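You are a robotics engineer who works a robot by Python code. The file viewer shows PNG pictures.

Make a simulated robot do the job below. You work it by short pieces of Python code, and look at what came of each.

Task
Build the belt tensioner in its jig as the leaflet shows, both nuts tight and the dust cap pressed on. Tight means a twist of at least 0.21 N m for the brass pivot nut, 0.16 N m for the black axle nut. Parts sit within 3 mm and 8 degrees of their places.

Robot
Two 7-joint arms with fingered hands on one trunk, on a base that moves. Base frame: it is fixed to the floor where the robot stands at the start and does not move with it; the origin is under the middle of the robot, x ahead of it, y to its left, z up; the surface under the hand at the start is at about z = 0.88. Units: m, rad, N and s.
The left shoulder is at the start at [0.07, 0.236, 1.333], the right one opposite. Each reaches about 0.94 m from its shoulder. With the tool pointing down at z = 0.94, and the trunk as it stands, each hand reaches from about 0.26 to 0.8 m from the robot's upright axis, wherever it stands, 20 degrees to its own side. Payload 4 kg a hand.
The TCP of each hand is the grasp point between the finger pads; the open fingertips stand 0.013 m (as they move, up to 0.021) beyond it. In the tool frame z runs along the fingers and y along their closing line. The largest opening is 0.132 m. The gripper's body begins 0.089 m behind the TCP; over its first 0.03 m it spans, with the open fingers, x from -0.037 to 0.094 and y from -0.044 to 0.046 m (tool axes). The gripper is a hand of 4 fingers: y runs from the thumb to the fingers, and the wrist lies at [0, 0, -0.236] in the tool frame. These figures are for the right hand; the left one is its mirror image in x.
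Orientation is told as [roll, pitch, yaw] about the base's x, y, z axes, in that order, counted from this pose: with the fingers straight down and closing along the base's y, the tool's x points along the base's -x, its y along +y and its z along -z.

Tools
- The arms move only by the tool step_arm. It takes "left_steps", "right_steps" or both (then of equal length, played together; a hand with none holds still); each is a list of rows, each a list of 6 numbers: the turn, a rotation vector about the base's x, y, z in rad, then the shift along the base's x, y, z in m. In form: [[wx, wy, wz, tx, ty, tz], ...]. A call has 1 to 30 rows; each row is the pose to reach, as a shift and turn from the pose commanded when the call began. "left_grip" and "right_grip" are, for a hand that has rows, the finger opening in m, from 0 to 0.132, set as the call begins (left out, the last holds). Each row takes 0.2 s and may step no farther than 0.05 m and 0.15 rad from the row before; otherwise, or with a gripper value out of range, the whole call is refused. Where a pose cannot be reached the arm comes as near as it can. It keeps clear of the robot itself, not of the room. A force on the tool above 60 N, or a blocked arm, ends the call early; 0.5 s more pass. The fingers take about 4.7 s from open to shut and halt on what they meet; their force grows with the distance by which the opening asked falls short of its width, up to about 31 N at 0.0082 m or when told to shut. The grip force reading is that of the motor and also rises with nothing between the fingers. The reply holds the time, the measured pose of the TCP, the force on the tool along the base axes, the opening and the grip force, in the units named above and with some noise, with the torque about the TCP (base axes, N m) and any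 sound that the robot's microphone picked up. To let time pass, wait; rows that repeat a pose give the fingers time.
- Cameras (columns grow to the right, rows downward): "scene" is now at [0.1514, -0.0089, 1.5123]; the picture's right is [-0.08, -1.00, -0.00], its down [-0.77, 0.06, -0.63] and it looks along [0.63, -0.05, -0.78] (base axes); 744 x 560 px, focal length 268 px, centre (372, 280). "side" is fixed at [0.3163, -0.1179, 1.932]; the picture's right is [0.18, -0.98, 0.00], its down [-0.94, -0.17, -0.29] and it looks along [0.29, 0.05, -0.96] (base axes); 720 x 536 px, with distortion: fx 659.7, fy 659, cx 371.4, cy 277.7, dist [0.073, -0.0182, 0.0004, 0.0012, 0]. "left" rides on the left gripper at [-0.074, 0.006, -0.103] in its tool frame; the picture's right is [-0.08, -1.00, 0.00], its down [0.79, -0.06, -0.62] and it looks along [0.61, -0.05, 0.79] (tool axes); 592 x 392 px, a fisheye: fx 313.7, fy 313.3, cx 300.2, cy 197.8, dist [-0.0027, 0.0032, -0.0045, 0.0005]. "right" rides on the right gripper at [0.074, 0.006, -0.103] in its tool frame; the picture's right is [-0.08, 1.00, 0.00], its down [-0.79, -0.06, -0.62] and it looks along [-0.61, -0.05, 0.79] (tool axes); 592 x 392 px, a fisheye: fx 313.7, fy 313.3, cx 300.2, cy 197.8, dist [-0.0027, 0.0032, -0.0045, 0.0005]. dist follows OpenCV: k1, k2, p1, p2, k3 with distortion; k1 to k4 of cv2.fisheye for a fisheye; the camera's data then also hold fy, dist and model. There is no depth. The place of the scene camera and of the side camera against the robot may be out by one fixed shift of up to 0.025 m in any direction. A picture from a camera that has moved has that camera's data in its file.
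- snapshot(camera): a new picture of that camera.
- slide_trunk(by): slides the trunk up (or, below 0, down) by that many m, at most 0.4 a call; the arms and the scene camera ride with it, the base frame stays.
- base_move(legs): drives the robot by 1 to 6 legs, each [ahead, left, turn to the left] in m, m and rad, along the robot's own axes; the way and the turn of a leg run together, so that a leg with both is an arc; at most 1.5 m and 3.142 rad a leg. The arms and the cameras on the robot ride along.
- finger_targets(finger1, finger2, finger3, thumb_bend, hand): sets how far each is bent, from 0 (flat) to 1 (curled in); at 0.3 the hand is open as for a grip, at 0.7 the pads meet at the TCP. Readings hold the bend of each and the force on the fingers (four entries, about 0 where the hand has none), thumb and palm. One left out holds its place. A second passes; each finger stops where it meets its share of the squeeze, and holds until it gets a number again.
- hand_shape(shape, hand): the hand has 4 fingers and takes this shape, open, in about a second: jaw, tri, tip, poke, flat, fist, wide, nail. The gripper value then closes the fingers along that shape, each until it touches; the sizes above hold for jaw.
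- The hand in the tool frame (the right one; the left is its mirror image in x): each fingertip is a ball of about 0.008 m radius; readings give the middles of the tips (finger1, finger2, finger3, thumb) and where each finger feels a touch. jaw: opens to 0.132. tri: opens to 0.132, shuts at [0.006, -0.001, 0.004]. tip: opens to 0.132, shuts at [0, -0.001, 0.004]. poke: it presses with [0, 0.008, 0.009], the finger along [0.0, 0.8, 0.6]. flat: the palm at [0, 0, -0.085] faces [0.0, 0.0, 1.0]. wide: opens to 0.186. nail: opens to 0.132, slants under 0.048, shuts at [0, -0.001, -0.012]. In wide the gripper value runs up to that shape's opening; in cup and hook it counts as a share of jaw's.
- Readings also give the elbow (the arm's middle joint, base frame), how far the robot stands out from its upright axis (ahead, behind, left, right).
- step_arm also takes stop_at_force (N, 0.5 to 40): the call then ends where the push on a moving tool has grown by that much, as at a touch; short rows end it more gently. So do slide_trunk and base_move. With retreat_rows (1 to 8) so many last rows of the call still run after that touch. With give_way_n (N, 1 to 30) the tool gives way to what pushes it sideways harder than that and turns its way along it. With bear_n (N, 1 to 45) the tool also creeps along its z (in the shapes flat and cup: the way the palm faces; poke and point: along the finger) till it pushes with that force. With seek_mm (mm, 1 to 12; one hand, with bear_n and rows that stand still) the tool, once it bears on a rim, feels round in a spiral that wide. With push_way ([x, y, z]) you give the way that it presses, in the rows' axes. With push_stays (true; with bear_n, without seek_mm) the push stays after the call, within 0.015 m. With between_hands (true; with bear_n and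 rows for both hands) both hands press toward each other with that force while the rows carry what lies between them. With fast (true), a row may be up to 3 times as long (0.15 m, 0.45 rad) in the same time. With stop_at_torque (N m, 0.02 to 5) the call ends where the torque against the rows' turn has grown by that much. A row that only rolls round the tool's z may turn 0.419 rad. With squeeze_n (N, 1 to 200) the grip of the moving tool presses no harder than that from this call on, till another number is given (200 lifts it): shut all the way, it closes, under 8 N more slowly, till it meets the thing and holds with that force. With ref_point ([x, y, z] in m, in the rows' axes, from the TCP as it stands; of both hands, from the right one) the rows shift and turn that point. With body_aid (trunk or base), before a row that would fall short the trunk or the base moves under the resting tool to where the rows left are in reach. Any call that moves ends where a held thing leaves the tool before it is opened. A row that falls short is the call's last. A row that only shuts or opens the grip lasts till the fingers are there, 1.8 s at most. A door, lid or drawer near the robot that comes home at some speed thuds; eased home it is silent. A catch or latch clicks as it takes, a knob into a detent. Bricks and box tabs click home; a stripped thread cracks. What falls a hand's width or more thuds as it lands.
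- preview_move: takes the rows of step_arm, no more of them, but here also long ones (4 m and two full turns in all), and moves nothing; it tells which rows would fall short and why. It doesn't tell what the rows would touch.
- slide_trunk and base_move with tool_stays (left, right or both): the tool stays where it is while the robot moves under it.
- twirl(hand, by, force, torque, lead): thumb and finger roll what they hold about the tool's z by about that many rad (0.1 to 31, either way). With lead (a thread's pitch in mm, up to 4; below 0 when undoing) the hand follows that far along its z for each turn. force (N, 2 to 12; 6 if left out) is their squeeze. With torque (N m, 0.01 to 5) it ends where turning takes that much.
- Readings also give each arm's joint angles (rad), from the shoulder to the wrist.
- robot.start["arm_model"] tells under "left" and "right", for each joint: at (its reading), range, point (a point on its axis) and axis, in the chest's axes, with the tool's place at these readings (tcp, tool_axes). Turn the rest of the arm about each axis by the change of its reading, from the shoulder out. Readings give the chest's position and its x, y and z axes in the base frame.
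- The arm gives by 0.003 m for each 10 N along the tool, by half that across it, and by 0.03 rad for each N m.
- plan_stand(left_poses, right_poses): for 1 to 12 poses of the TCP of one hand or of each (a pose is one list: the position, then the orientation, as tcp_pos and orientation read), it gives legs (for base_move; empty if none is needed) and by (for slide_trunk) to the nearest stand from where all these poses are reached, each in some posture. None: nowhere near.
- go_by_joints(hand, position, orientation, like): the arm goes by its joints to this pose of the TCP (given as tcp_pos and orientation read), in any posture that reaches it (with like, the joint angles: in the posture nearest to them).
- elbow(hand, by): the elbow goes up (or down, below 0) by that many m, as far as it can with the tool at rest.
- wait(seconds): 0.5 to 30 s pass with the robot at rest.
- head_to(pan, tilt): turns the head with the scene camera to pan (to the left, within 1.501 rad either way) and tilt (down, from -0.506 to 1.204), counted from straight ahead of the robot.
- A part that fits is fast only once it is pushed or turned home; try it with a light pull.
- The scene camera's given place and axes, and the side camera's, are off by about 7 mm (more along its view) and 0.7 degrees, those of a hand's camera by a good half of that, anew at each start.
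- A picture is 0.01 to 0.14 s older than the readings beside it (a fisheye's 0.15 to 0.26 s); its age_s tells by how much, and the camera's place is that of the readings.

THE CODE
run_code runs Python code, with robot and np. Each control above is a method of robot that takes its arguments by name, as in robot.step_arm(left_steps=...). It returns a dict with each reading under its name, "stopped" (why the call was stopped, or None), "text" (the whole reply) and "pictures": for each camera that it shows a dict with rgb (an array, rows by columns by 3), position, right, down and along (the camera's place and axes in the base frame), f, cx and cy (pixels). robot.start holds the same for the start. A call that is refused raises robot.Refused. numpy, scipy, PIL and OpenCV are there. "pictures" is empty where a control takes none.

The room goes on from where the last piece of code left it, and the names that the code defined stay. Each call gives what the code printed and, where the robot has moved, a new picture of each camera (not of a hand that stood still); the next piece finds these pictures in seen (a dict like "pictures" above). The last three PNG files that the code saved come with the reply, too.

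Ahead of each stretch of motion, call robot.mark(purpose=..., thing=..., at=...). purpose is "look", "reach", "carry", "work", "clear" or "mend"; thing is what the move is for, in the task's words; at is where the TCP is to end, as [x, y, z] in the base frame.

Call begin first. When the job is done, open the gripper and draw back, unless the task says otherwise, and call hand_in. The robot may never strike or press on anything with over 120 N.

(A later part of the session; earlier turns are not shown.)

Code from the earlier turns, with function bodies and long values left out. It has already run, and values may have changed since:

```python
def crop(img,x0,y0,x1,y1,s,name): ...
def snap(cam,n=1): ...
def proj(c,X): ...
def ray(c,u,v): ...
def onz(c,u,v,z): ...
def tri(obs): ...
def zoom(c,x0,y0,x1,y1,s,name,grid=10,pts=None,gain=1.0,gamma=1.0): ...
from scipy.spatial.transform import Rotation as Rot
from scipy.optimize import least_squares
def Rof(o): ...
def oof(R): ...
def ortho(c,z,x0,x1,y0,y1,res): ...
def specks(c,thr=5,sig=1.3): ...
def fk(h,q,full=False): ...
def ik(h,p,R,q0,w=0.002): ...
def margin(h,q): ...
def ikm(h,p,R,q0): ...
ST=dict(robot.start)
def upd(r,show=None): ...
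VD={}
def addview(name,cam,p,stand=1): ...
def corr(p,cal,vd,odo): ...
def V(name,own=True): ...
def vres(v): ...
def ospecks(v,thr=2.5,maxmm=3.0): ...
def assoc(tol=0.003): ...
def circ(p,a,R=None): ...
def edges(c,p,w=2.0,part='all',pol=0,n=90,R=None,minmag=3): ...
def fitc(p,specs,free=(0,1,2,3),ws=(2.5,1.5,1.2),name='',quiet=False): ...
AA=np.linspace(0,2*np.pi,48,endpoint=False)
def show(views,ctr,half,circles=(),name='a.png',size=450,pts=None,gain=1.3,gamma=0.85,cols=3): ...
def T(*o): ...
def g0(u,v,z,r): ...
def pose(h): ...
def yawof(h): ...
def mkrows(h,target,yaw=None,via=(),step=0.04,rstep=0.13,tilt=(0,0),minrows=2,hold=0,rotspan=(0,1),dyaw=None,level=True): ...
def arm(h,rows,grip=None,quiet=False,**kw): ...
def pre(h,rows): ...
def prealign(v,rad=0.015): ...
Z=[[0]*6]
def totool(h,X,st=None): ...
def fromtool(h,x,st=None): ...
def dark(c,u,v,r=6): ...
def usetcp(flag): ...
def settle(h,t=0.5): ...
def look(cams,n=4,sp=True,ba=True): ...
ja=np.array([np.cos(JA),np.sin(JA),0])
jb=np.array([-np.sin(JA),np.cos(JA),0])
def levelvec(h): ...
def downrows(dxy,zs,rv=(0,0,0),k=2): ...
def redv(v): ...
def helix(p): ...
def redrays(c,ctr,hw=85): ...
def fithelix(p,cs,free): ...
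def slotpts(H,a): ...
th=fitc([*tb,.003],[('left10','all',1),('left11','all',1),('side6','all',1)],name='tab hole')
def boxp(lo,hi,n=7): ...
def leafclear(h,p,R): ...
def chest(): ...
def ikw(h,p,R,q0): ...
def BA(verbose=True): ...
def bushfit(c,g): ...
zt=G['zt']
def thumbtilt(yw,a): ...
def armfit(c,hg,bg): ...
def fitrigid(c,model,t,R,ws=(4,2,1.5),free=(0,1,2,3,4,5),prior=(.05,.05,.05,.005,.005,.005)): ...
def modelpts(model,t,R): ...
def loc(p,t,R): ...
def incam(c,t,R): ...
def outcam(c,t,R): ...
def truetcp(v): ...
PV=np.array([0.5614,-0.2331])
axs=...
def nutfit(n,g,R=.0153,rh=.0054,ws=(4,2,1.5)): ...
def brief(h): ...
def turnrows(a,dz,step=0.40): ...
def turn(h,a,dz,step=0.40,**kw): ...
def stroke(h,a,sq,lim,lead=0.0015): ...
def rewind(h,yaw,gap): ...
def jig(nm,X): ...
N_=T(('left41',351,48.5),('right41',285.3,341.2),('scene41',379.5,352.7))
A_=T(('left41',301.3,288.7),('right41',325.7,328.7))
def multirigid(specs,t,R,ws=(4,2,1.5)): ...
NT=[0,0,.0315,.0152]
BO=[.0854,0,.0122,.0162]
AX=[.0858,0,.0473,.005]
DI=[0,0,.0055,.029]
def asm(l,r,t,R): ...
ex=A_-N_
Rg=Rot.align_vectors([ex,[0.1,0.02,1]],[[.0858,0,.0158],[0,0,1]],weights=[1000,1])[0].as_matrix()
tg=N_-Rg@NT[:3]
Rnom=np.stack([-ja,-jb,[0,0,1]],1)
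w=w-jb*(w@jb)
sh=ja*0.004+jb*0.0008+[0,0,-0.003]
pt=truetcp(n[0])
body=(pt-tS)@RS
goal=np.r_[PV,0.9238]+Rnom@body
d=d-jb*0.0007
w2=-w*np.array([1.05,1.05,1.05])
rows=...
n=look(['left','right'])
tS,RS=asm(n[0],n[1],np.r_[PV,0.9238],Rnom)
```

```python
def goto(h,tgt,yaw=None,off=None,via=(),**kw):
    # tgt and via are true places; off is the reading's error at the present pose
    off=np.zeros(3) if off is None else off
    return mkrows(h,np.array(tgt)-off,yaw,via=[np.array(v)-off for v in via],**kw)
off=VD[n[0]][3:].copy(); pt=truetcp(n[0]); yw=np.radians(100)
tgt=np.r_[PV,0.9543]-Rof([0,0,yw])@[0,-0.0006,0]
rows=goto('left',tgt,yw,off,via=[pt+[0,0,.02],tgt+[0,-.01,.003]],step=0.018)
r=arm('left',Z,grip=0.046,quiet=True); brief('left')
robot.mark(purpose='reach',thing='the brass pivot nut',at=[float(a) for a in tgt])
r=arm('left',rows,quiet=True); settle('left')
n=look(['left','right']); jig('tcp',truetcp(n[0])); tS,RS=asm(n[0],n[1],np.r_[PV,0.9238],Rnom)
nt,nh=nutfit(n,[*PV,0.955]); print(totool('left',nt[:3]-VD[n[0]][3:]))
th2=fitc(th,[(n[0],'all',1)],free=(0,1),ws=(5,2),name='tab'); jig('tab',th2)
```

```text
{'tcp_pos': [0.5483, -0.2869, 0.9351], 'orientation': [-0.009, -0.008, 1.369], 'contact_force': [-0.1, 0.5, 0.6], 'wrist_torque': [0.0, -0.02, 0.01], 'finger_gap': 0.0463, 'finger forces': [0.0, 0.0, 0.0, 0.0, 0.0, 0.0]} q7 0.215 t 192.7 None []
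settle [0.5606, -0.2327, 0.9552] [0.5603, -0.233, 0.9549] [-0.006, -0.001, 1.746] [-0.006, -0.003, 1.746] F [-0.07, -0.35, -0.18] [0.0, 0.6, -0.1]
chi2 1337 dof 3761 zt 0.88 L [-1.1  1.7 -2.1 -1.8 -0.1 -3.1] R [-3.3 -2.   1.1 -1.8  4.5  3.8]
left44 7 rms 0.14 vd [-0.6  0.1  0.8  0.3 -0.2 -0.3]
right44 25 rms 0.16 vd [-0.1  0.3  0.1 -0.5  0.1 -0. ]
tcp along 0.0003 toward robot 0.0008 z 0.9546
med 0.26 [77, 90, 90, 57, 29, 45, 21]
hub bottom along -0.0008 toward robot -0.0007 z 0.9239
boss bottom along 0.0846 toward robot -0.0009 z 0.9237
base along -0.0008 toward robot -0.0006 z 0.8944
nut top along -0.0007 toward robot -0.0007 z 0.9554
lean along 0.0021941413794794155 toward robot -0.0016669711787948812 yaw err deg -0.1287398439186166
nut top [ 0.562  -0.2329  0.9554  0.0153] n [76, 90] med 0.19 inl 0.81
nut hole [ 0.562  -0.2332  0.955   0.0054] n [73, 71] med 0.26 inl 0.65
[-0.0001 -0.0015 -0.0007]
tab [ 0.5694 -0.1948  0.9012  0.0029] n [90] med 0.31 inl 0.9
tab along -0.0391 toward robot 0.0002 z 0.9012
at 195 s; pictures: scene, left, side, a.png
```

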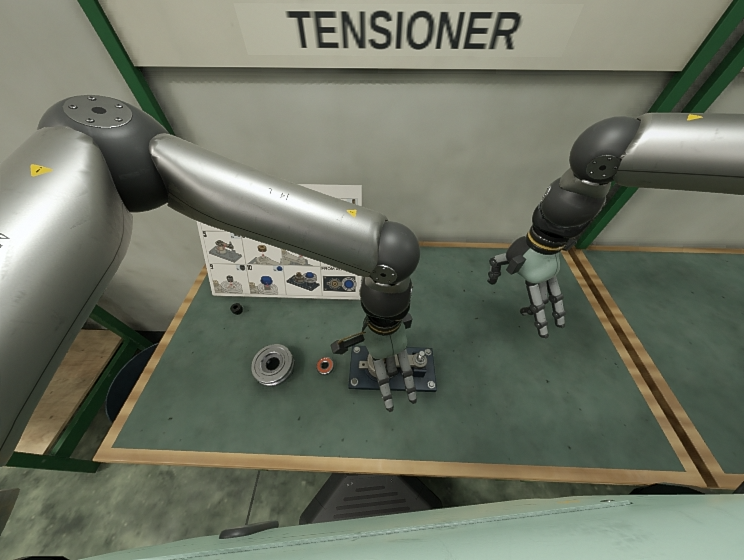

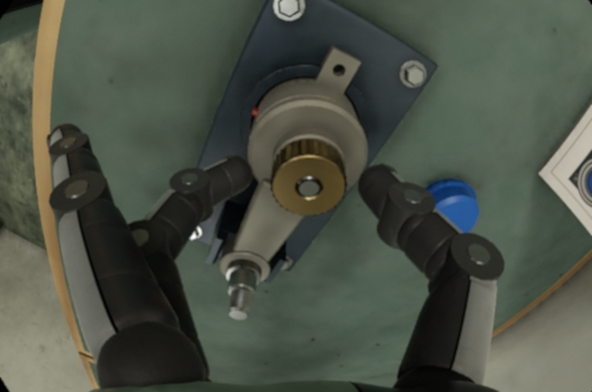

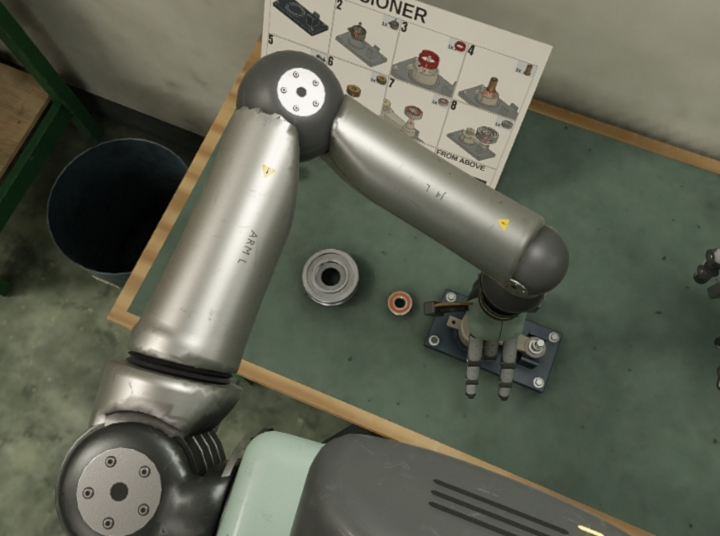

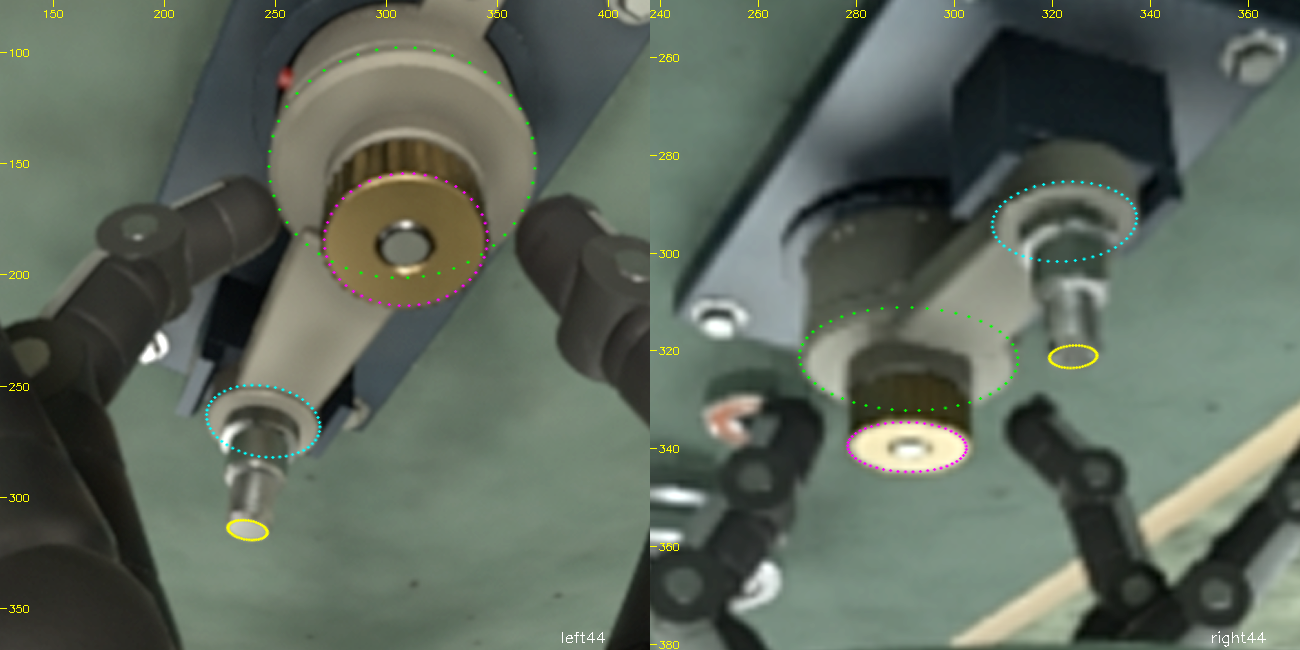

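```python
robot.mark(purpose='work',thing='the brass pivot nut',at=[float(PV[0]),float(PV[1]),0.9535])
d=pose('left')[1]@[0,-0.001,0.0008]
r=arm('left',[[0,0,0,*d]]*7,grip=0.0,squeeze_n=28,quiet=True); brief('left'); print(ST['left_fingertips'],ST['left_touch'])
n=look(['left'],sp=False); zoom(V(n[0]),240,120,380,230,5,'a.png',gain=1.6,grid=20)
if min(ST['left_finger forces'][1],ST['left_finger forces'][4])>15:
    rows=[[0,0,-0.02*(i+1),0,0,-0.001] for i in range(20)]
    r=arm('left',rows,stop_at_torque=0.2,quiet=True); brief('left'); print(ST['left_fingertips'],ST['left_touch'])
    n=look(['left'],sp=False); zoom(V(n[0]),240,120,380,230,5,'b.png',gain=1.6,grid=20)
```

```text
{'tcp_pos': [0.561, -0.2331, 0.9528], 'orientation': [-0.006, -0.003, 1.746], 'contact_force': [-1.2, -0.3, 0.2], 'wrist_torque': [-0.01, 0.09, 0.05], 'finger_gap': 0.0276, 'finger forces': [0.1, 26.6, 0.1, 0.1, 25.4, 0.0]} q7 0.562 t 196.8 None []
[[-0.0238, 0.0902, -0.0032], [0.0003, 0.0198, 0.0036], [0.0226, 0.0921, -0.0044], [0.0003, -0.0222, 0.0034]] [None, [-0.0006, 0.0164, 0.0044], None, [-0.0006, -0.0158, 0.0033]]
['left45']
{'tcp_pos': [0.5607, -0.2329, 0.9526], 'orientation': [0.008, 0.002, 1.595], 'contact_force': [-2.7, 0.3, 0.0], 'wrist_torque': [-0.01, 0.04, 0.16], 'finger_gap': 0.0277, 'finger forces': [0.1, 28.1, 0.1, 0.0, 25.9, 0.1]} q7 0.405 t 200.3 stopped in row 9 (left hand): the torque grew by the amount asked; the commanded pose is now the measured one []
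[[-0.0218, 0.0795, 0.0032], [-0.0007, 0.0212, 0.0057], [0.0228, 0.0782, 0.0039], [0.0002, -0.0212, 0.0019]] [None, [-0.0006, 0.016, 0.0061], None, [0.0007, -0.0143, 0.0015]]
['left46']
at 200 s; pictures: scene, left, side, a.png, b.png
```

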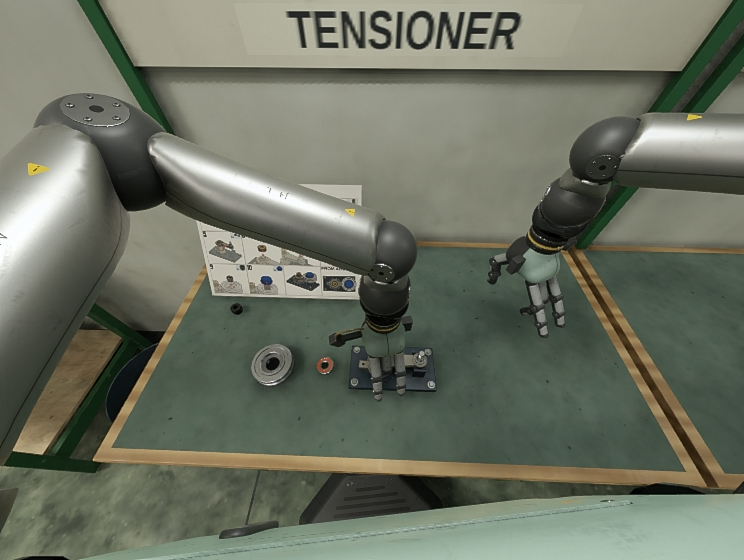

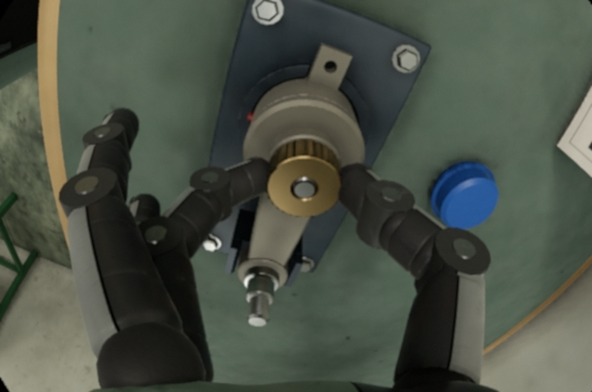

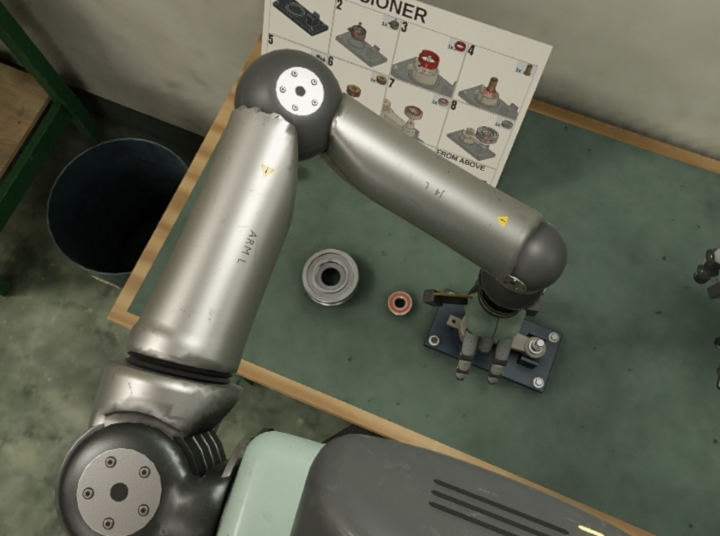

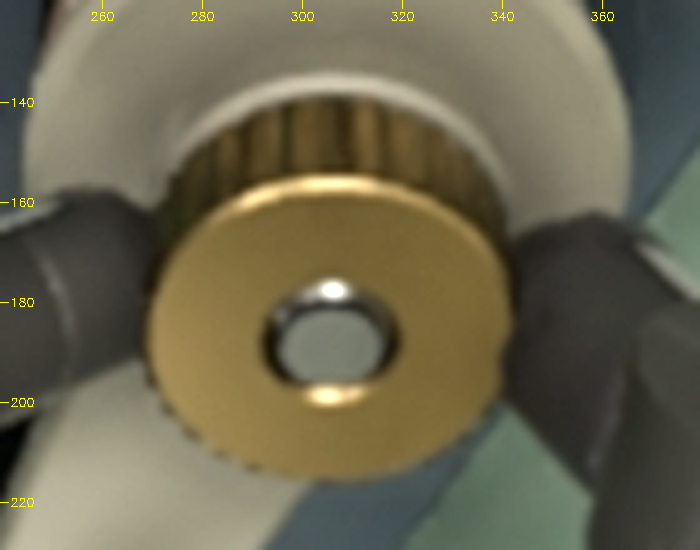

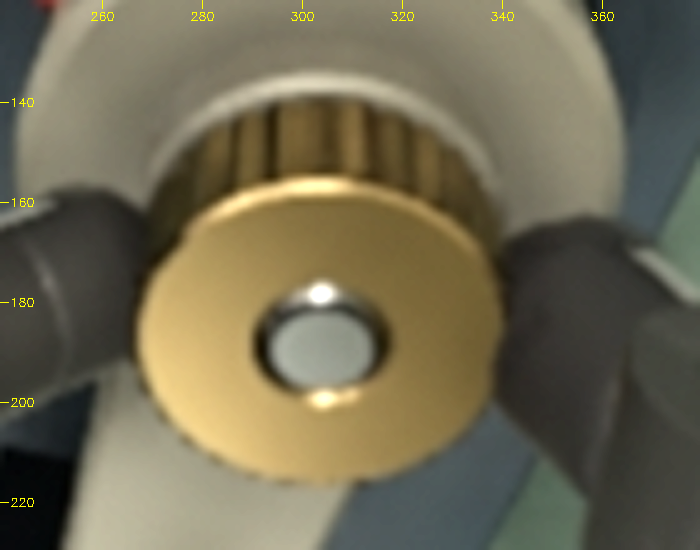

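```python
def tighten(h,goal,step=0.04,nmax=10):
    for i in range(nmax):
        now=ST[h+'_wrist_torque'][2]
        arm(h,[[0,0,-step/2,0,0,0],[0,0,-step,0,0,0]],stop_at_torque=max(0.12,goal+0.08-now),quiet=True); brief(h)
        if ST['stopped'] or ST[h+'_wrist_torque'][2]>=goal or np.linalg.norm(ST[h+'_contact_force'])>8: break
tighten('left',0.29)
r=upd(robot.wait(seconds=0.5),'left')
n=look(['left','right']); zoom(V(n[0]),240,120,380,230,5,'b.png',gain=1.6,grid=20); tS,RS=asm(n[0],n[1],np.r_[PV,0.9238],Rnom)
```

```text
{'tcp_pos': [0.5606, -0.233, 0.9524], 'orientation': [0.001, 0.0, 1.558], 'contact_force': [-0.8, -0.1, 1.3], 'wrist_torque': [0.0, 0.03, 0.23], 'finger_gap': 0.0277, 'finger forces': [0.0, 28.3, 0.0, 0.0, 27.1, 0.0]} q7 0.374 t 201.0 None []
{'tcp_pos': [0.5606, -0.2329, 0.9526], 'orientation': [0.008, -0.002, 1.523], 'contact_force': [-0.9, -0.3, -0.8], 'wrist_torque': [-0.02, 0.04, 0.25], 'finger_gap': 0.0277, 'finger forces': [0.1, 28.0, 0.0, 0.0, 27.2, 0.1]} q7 0.335 t 201.6 None []
{'tcp_pos': [0.5605, -0.2328, 0.9525], 'orientation': [0.004, -0.001, 1.479], 'contact_force': [-0.2, -2.5, 2.5], 'wrist_torque': [-0.02, 0.01, 0.29], 'finger_gap': 0.0277, 'finger forces': [0.1, 28.4, 0.0, 0.0, 27.4, 0.0]} q7 0.293 t 202.2 None []
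time_s: 202.7 | left_tcp_pos: [0.5605, -0.2328, 0.9524] | left_orientation: [0.002, -0.003, 1.479] | left_contact_force: [-1.5, -2.4, 0.9] | left_mean force: [-0.67, -1.97, 1.29] | left_wrist_torque: [-0.01, 0.04, 0.25] | left_finger_gap: 0.0277 | left_gripper_force: 28.0 | left_shape: tip | left_bend: [0.25, 0.63, 0.26, 0.62] | left_finger forces: [0.0, 28.3, 0.0, 0.0, 27.3, 0.0] | left_fingertips: [[-0.0218, 0.0795, 0.0032], [-0.0007, 0.0212, 0.0057], [0.0228, 0.0782, 0.0039], [0.0002, -0.0212, 0.0019]] | left_touch: [-, [-0.0002, 0.0163, 0.0049], -, [0.0007, -0.0153, 0.0022]] | left_joint angles: [1.745, 0.021, -1.955, 1.913, -1.155, 0.042, 0.293] | robot x, y, heading: [0.1872, -0.1556, -0.089] | chest position: [0.1918, -0.1574, 1.3321]
chi2 1367 dof 3833 zt 0.88 L [-1.2  1.5 -2.1 -1.7 -0.1 -3.2] R [-3.3 -2.   1.  -1.7  4.5  3.8]
left47 9 rms 0.23 vd [-0.7  1.3 -0.7  0.7 -0.4  0.4]
right47 26 rms 0.13 vd [ 0.2  0.1  0.1 -0.4  0.1  0. ]
med 0.3 [87, 90, 90, 36, 26, 45, 14]
hub bottom along -0.0005 toward robot 0.0007 z 0.9239
boss bottom along 0.0849 toward robot -0.0003 z 0.9238
base along -0.0005 toward robot 0.001 z 0.8944
nut top along -0.0004 toward robot 0.0005 z 0.9554
lean along 0.0015747603389870335 toward robot -0.00841155517203782 yaw err deg -0.6588675159249675
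at 203 s; pictures: scene, left, side, b.png, a.png
```

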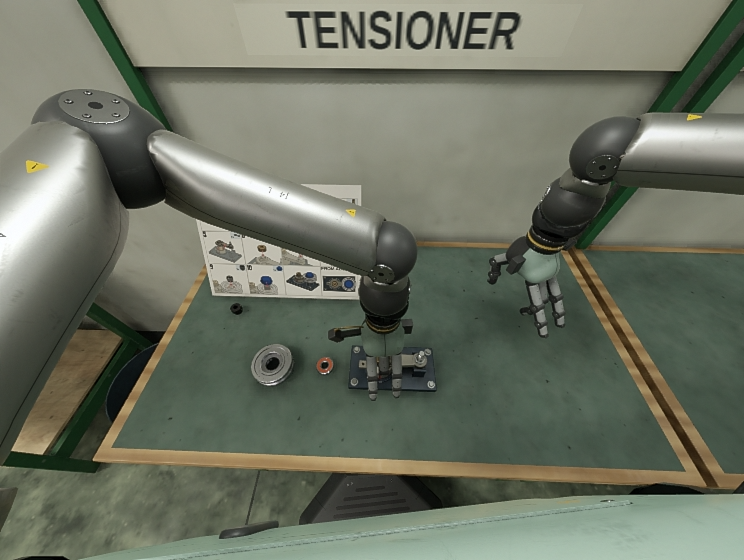

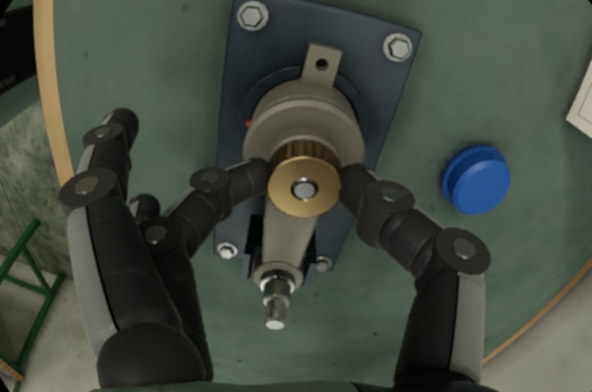

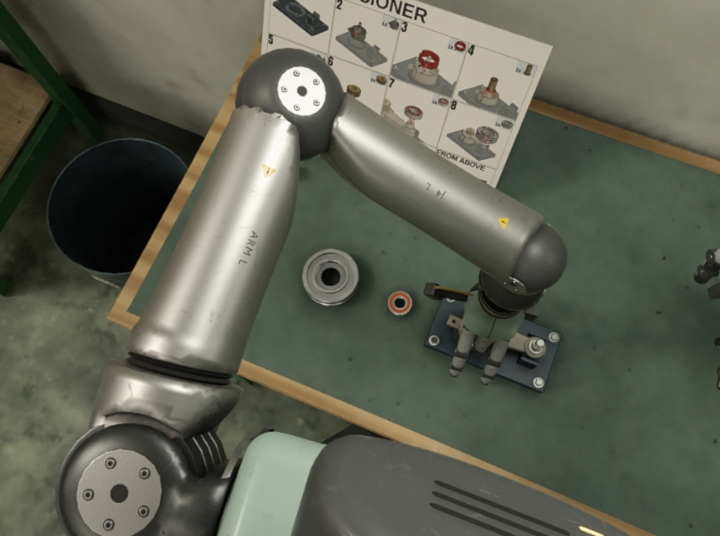

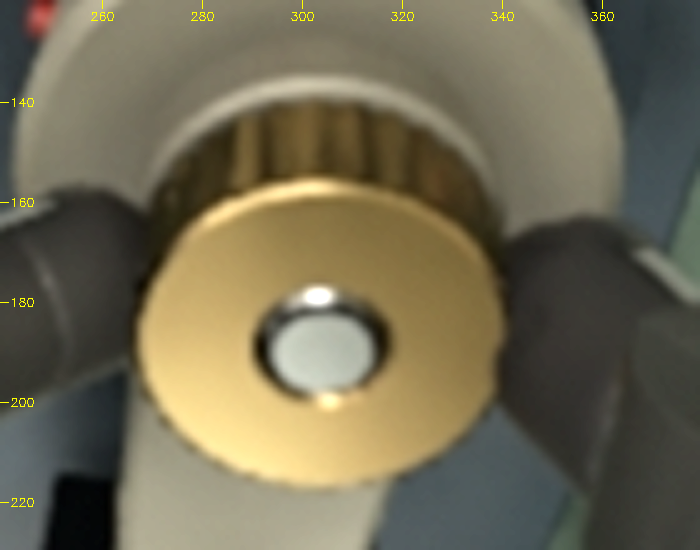

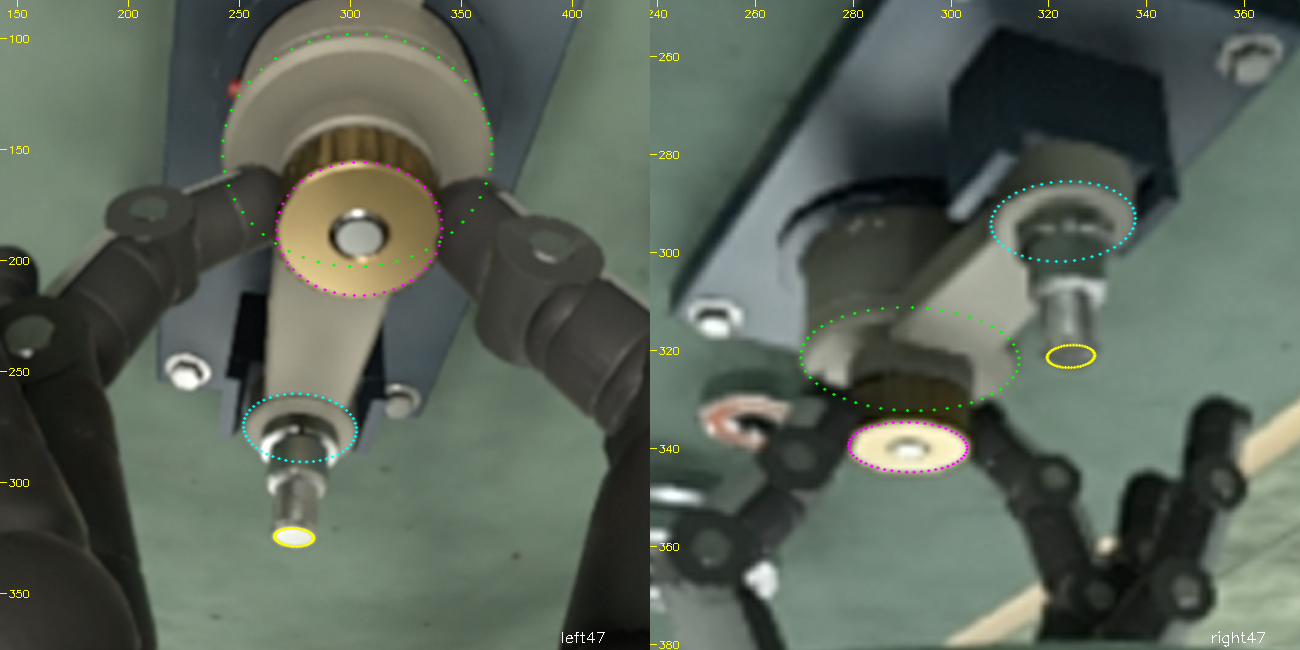

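```python
r=arm('left',[[0,0,-0.02,0,0,0],[0,0,-0.04,0,0,0],[0,0,-0.06,0,0,0]],stop_at_torque=0.15,quiet=True); brief('left')
def orangev(v):
    c=dict(V(v)) if isinstance(v,str) else dict(v); g=c['rgb'].astype(np.float32)
    x=np.clip((g[...,0]-g[...,2]+5)*1.5,0,250); c['rgb']=np.repeat(x[...,None],3,2).astype(np.uint8); return c
vb=['left10','left13','right20','right30','side21','left36','left1']
so_=fitc([0.589,-0.107,0.8905,.0165],[(orangev(v),'all',-1) for v in vb],ws=(4,2,1.5),name='seal outer')
si_=fitc([*so_[:3],.0115],[(orangev(v),'all',1) for v in vb],name='seal inner')
show(['left13','right20','right30','left36','side21','left6'],so_,0.03,[so_,[*so_[:3],.019],[*so_[:2],zt,.019],[*so_[:3],.0088]],'a.png')
pul=fitc([0.608,0.0105,0.9085,.0447],['side21','scene21','left1','left2','right25','left36'],name='pulley')
show(['left1','left2','right25','left36','right20','left13'],pul,0.055,[pul],'b.png',gain=1.0)
show(['left43','left38','left40','right31','left47','right21'][:5],np.r_[PV,0.95]-ja*.0855,0.03,[],'c.png')
```

```text
{'tcp_pos': [0.5605, -0.2329, 0.9526], 'orientation': [0.002, -0.002, 1.42], 'contact_force': [-1.1, -1.4, -0.2], 'wrist_torque': [0.0, 0.09, 0.35], 'finger_gap': 0.0277, 'finger forces': [0.1, 28.3, 0.0, 0.0, 27.6, 0.0]} q7 0.241 t 203.5 None []
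seal outer [ 0.5877 -0.1063  0.8915  0.0168] n [90, 90, 90, 90, 90, 90, 90] med 0.14 inl 0.96
seal inner [ 0.5876 -0.1063  0.8915  0.0119] n [90, 90, 90, 90, 90, 90, 90] med 0.2 inl 0.99
pulley [0.608  0.0102 0.909  0.0448] n [90, 90, 90, 59, 75, 77] med 0.21 inl 0.85
at 203 s; pictures: scene, left, side, a.png, b.png, c.png
```

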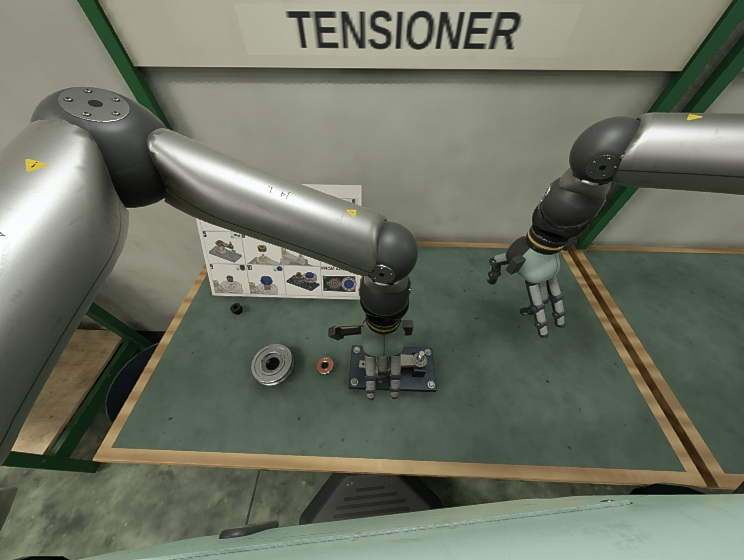

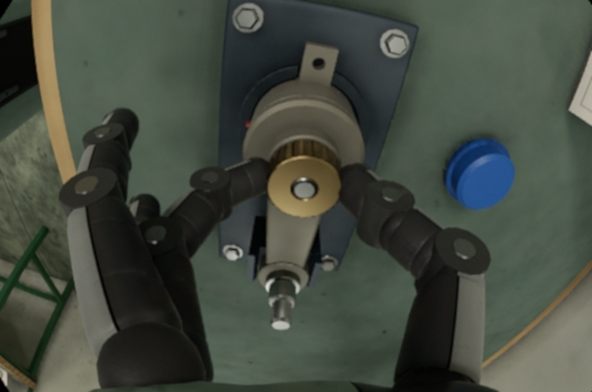

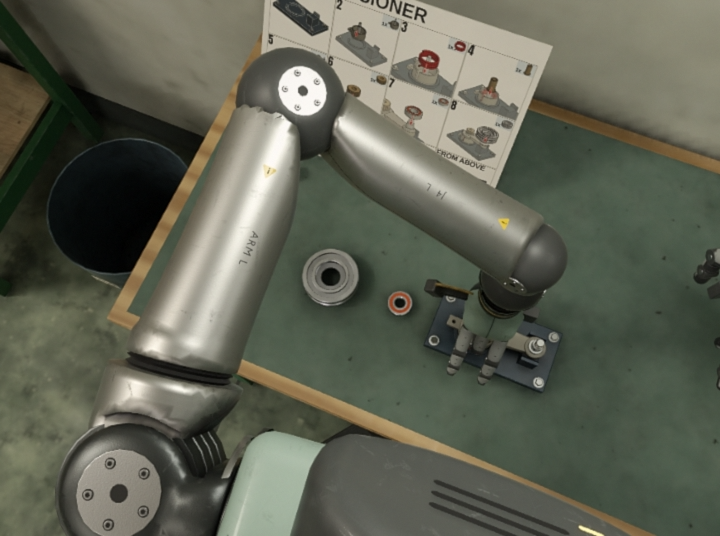

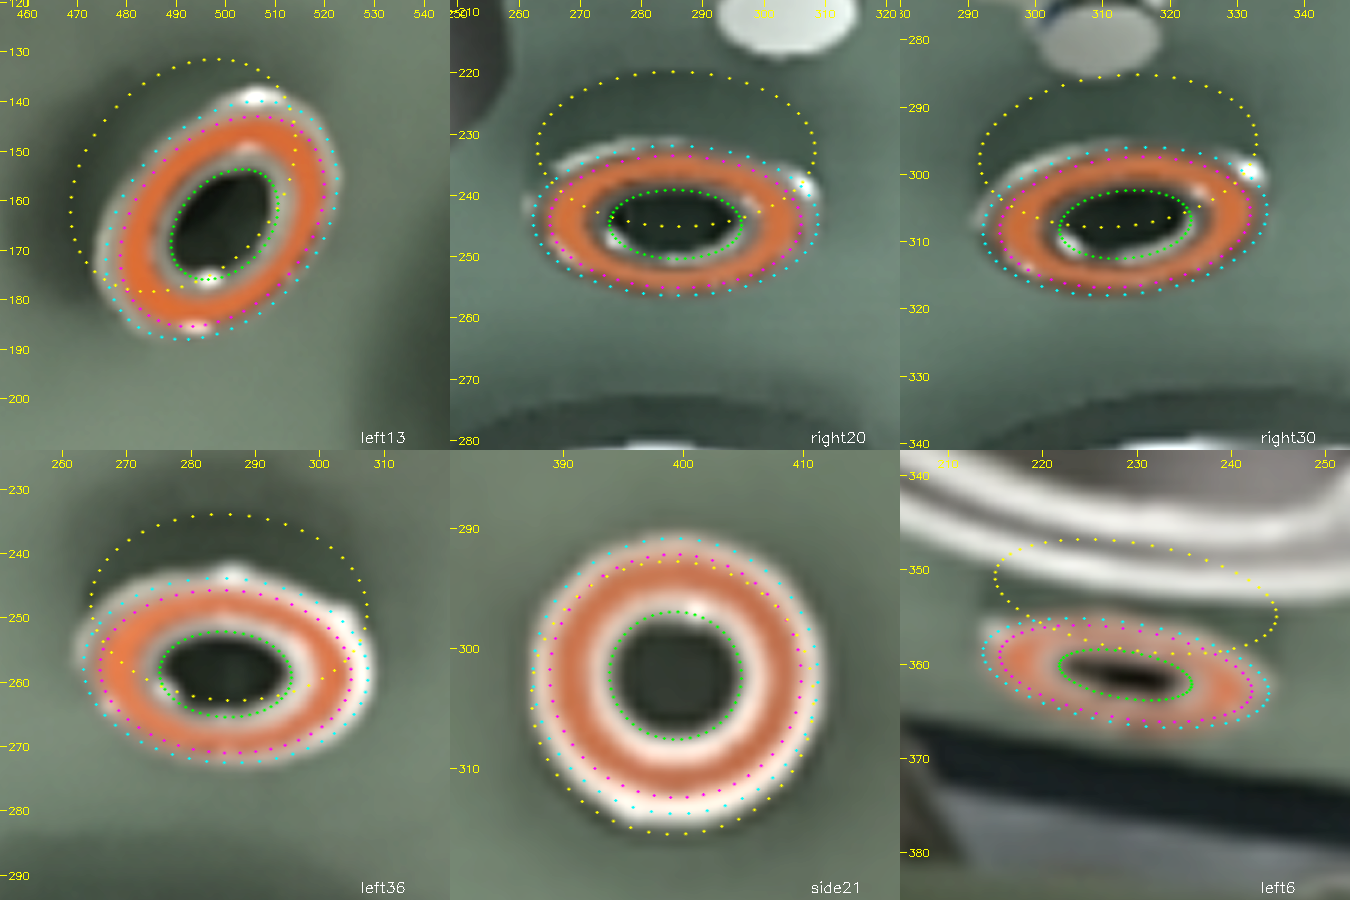

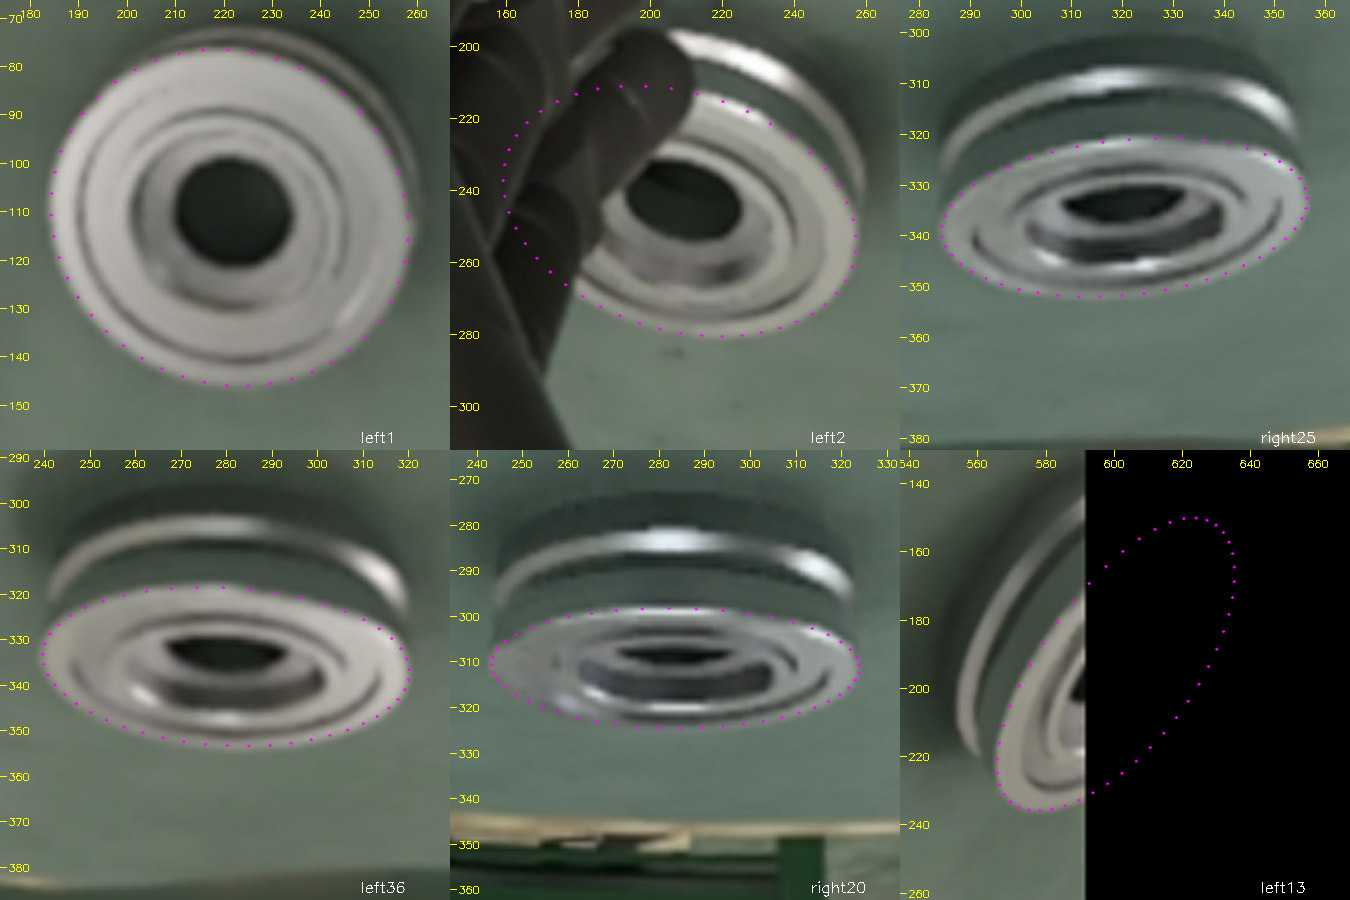

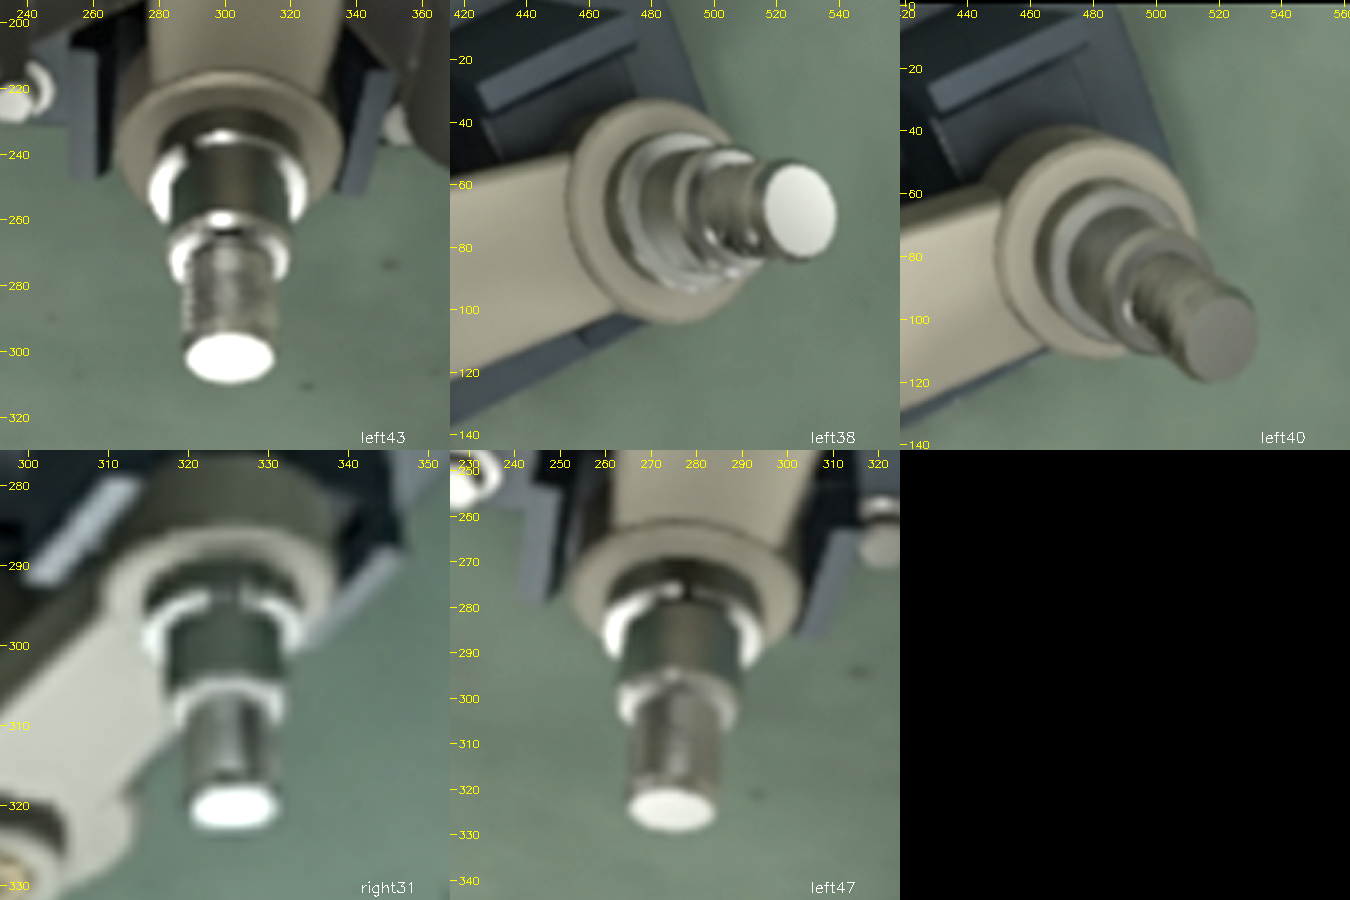

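```python
off=VD['left47'][3:].copy(); pt=pose('left')[0]+off
robot.mark(purpose='clear',thing='the brass pivot nut',at=[float(pt[0]),float(pt[1]),0.975])
r=upd(robot.hand_shape(shape='jaw',hand='left')); brief('left')
yw=np.radians(80); BE=so_[:2].copy()
tgt=np.r_[BE,0.916]-Rof([0,0,yw])@[0,-0.0015,0]
rows=goto('left',tgt,yw,off,via=[pt+[0,0,.035],tgt+[0,0,.07]],step=0.016)
robot.mark(purpose='reach',thing='the bearing',at=[float(tgt[0]),float(tgt[1]),0.894])
r=arm('left',rows,grip=0.06,quiet=True); brief('left'); settle('left')
n=look(['left','right','side','scene']); c=V(n[0])
s1=fitc(so_,[(orangev(c),'all',-1)],free=(0,1,3),name='seal here'); print(totool('left',s1[:3]-VD[n[0]][3:]),truetcp(n[0]))
show(n[1:],[0.552,-0.275,.935],0.085,[],'b.png')
```

```text
{'tcp_pos': [0.5612, -0.2326, 0.9527], 'orientation': [0.003, -0.003, 1.414], 'contact_force': [0.7, -0.5, 0.0], 'wrist_torque': [0.0, -0.02, 0.03], 'finger_gap': 0.1313, 'finger forces': [0.0, 0.0, 0.1, 0.0, 0.0, 0.0]} q7 0.234 t 204.4 None []
{'tcp_pos': [0.5862, -0.1066, 0.916], 'orientation': [0.003, -0.002, 1.394], 'contact_force': [1.1, -0.1, -0.3], 'wrist_torque': [-0.01, 0.0, -0.02], 'finger_gap': 0.0599, 'finger forces': [0.0, 0.0, 0.0, 0.0, 0.0, 0.0]} q7 0.009 t 207.8 None []
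settle [0.5862, -0.1066, 0.916] [0.5862, -0.1066, 0.9162] [0.003, -0.002, 1.394] [0.001, -0.001, 1.394] F [0.12, 0.27, 0.31] [0.0, 0.3, 0.0]
chi2 1424 dof 4059 zt 0.88 L [-1.2  1.6 -2.2 -1.8 -0.1 -3.1] R [-3.3 -1.9  1.  -1.7  4.5  3.8]
left48 7 rms 0.14 vd [-0.3  0.4  0.3 -0.8  0.5 -0.8]
right48 25 rms 0.13 vd [-0.1  0.3  0.3 -0.4  0.1 -0.1]
side48 34 rms 0.07 vd [0. 0. 0. 0. 0. 0.]
scene48 47 rms 0.13 vd [ 0.2 -0.2 -0.  -0.1 -0.2 -0.1]
seal here [ 0.5876 -0.1064  0.8915  0.0167] n [90] med 0.11 inl 1.0
[-0.0001 -0.0022  0.0238] [ 0.5854 -0.1061  0.9154]
at 208 s; pictures: scene, left, side, b.png
```

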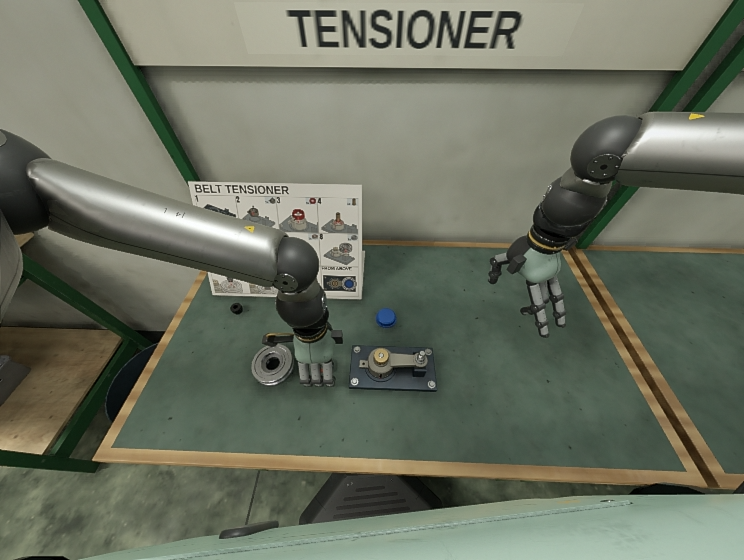

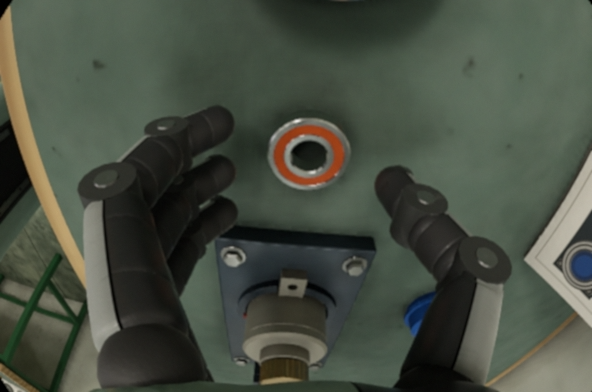

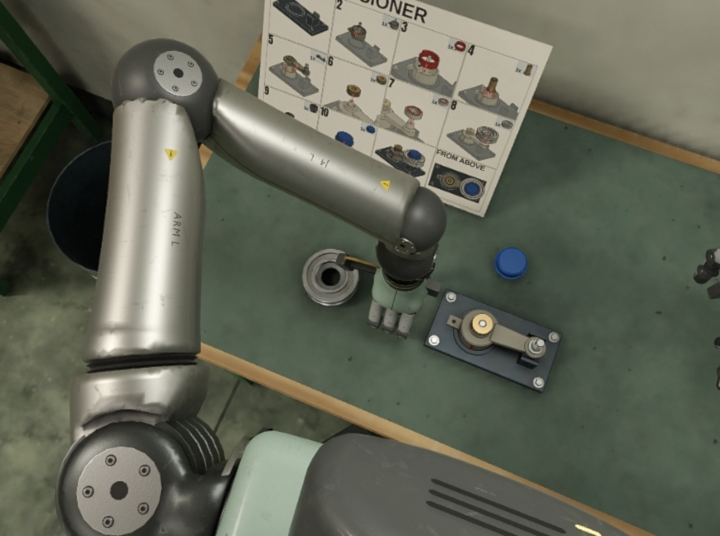

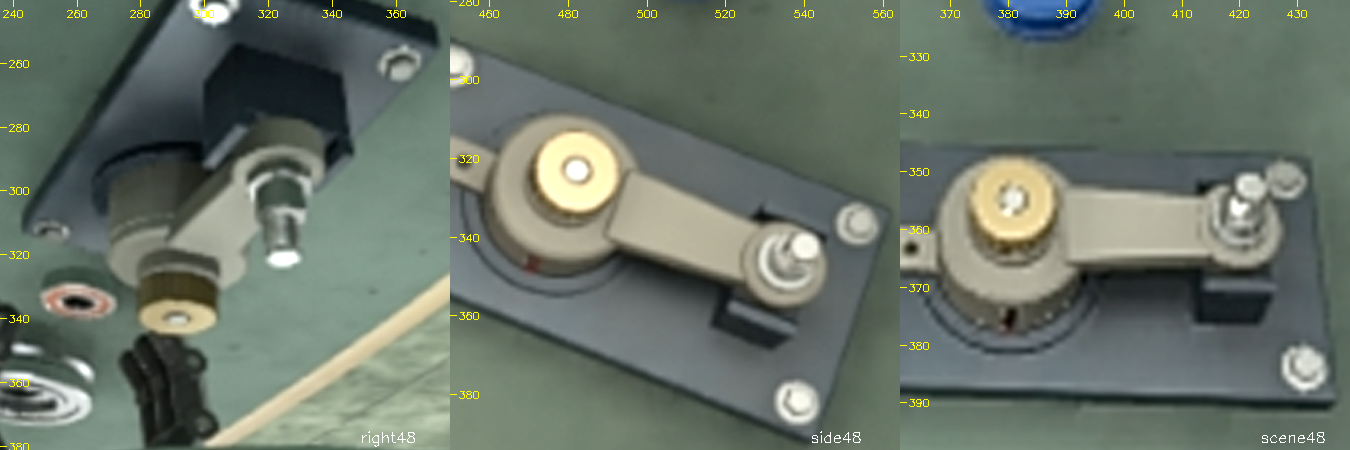

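```python
r=arm('left',downrows([0.0003,0],[.004,.010,.015,.019,.0212]),quiet=True); brief('left')
r=arm('left',Z*2,grip=0.0,squeeze_n=12,quiet=True); brief('left'); print(ST['left_fingertips'],ST['left_touch'])
n=look(['left']); c=V(n[0])
s1=fitc(s1,[(orangev(c),'all',-1)],free=(0,1,3),ws=(6,3,1.5),name='seal here'); s2=fitc([*s1[:3],.0119],[(orangev(c),'all',1)],free=(0,1,3),name='seal in'); print(totool('left',s1[:3]-VD[n[0]][3:]),truetcp(n[0]))
show([c],s1,0.045,[s1,s2,[*s1[:3],.0085]],'a.png',size=800)
AXL=fitc(axs,[('right48','all',-1),('side48','all',-1),('left47','all',-1),('scene48','all',-1)],ws=(2,1.5,1),name='axle top')
bo=fitc([*AXL[:2],0.936,.0162],[('left47',[(-30,50),(110,190)],-1),('right48',[(170,370)],-1),('side48',[(170,350)],-1)],free=(0,1,2),name='boss'); jig('axle',AXL); jig('boss',bo)
```

```text
{'tcp_pos': [0.5868, -0.1055, 0.8954], 'orientation': [0.003, -0.002, 1.394], 'contact_force': [-0.2, -0.1, 0.0], 'wrist_torque': [0.01, -0.01, -0.01], 'finger_gap': 0.0604, 'finger forces': [0.1, 0.2, 0.3, 0.1, 0.0, 0.0]} q7 -0.021 t 209.6 None []
{'tcp_pos': [0.587, -0.1057, 0.8956], 'orientation': [0.003, -0.002, 1.394], 'contact_force': [1.0, 0.1, 0.1], 'wrist_torque': [0.0, 0.0, -0.02], 'finger_gap': 0.0259, 'finger forces': [3.1, 3.9, 4.1, 0.0, 10.6, 0.1]} q7 -0.021 t 212.6 None []
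[[-0.023, 0.0082, 0.0053], [-0.0001, 0.0251, 0.005], [0.0229, 0.0138, 0.0046], [0.0003, -0.0273, 0.0035]] [[-0.0176, 0.0056, 0.0051], [0.0014, 0.0195, 0.0049], [0.0183, 0.0097, 0.005], [0.0012, -0.0207, 0.0043]]
chi2 1442 dof 4079 zt 0.88 L [-1.3  1.6 -2.3 -1.8 -0.2 -3.1] R [-3.3 -1.9  1.  -1.7  4.5  3.8]
left49 9 rms 0.22 vd [-0.5 -0.1  0.5 -0.2  0.2 -1. ]
seal here [ 0.588  -0.1068  0.8915  0.0166] n [90] med 0.12 inl 0.96
seal in [ 0.5878 -0.1069  0.8915  0.0121] n [90] med 0.16 inl 1.0
[ 0.0011 -0.0014  0.003 ] [ 0.5868 -0.1055  0.8946]
axle top [ 0.544  -0.3164  0.9711  0.0051] n [90, 90, 90, 90] med 0.13 inl 0.98
boss [ 0.544  -0.316   0.9369  0.0162] n [33, 50, 45] med 0.25 inl 0.88
axle along 0.0851 toward robot -0.0006 z 0.9711
boss along 0.0847 toward robot -0.0005 z 0.9369
at 213 s; pictures: scene, left, side, a.png
```

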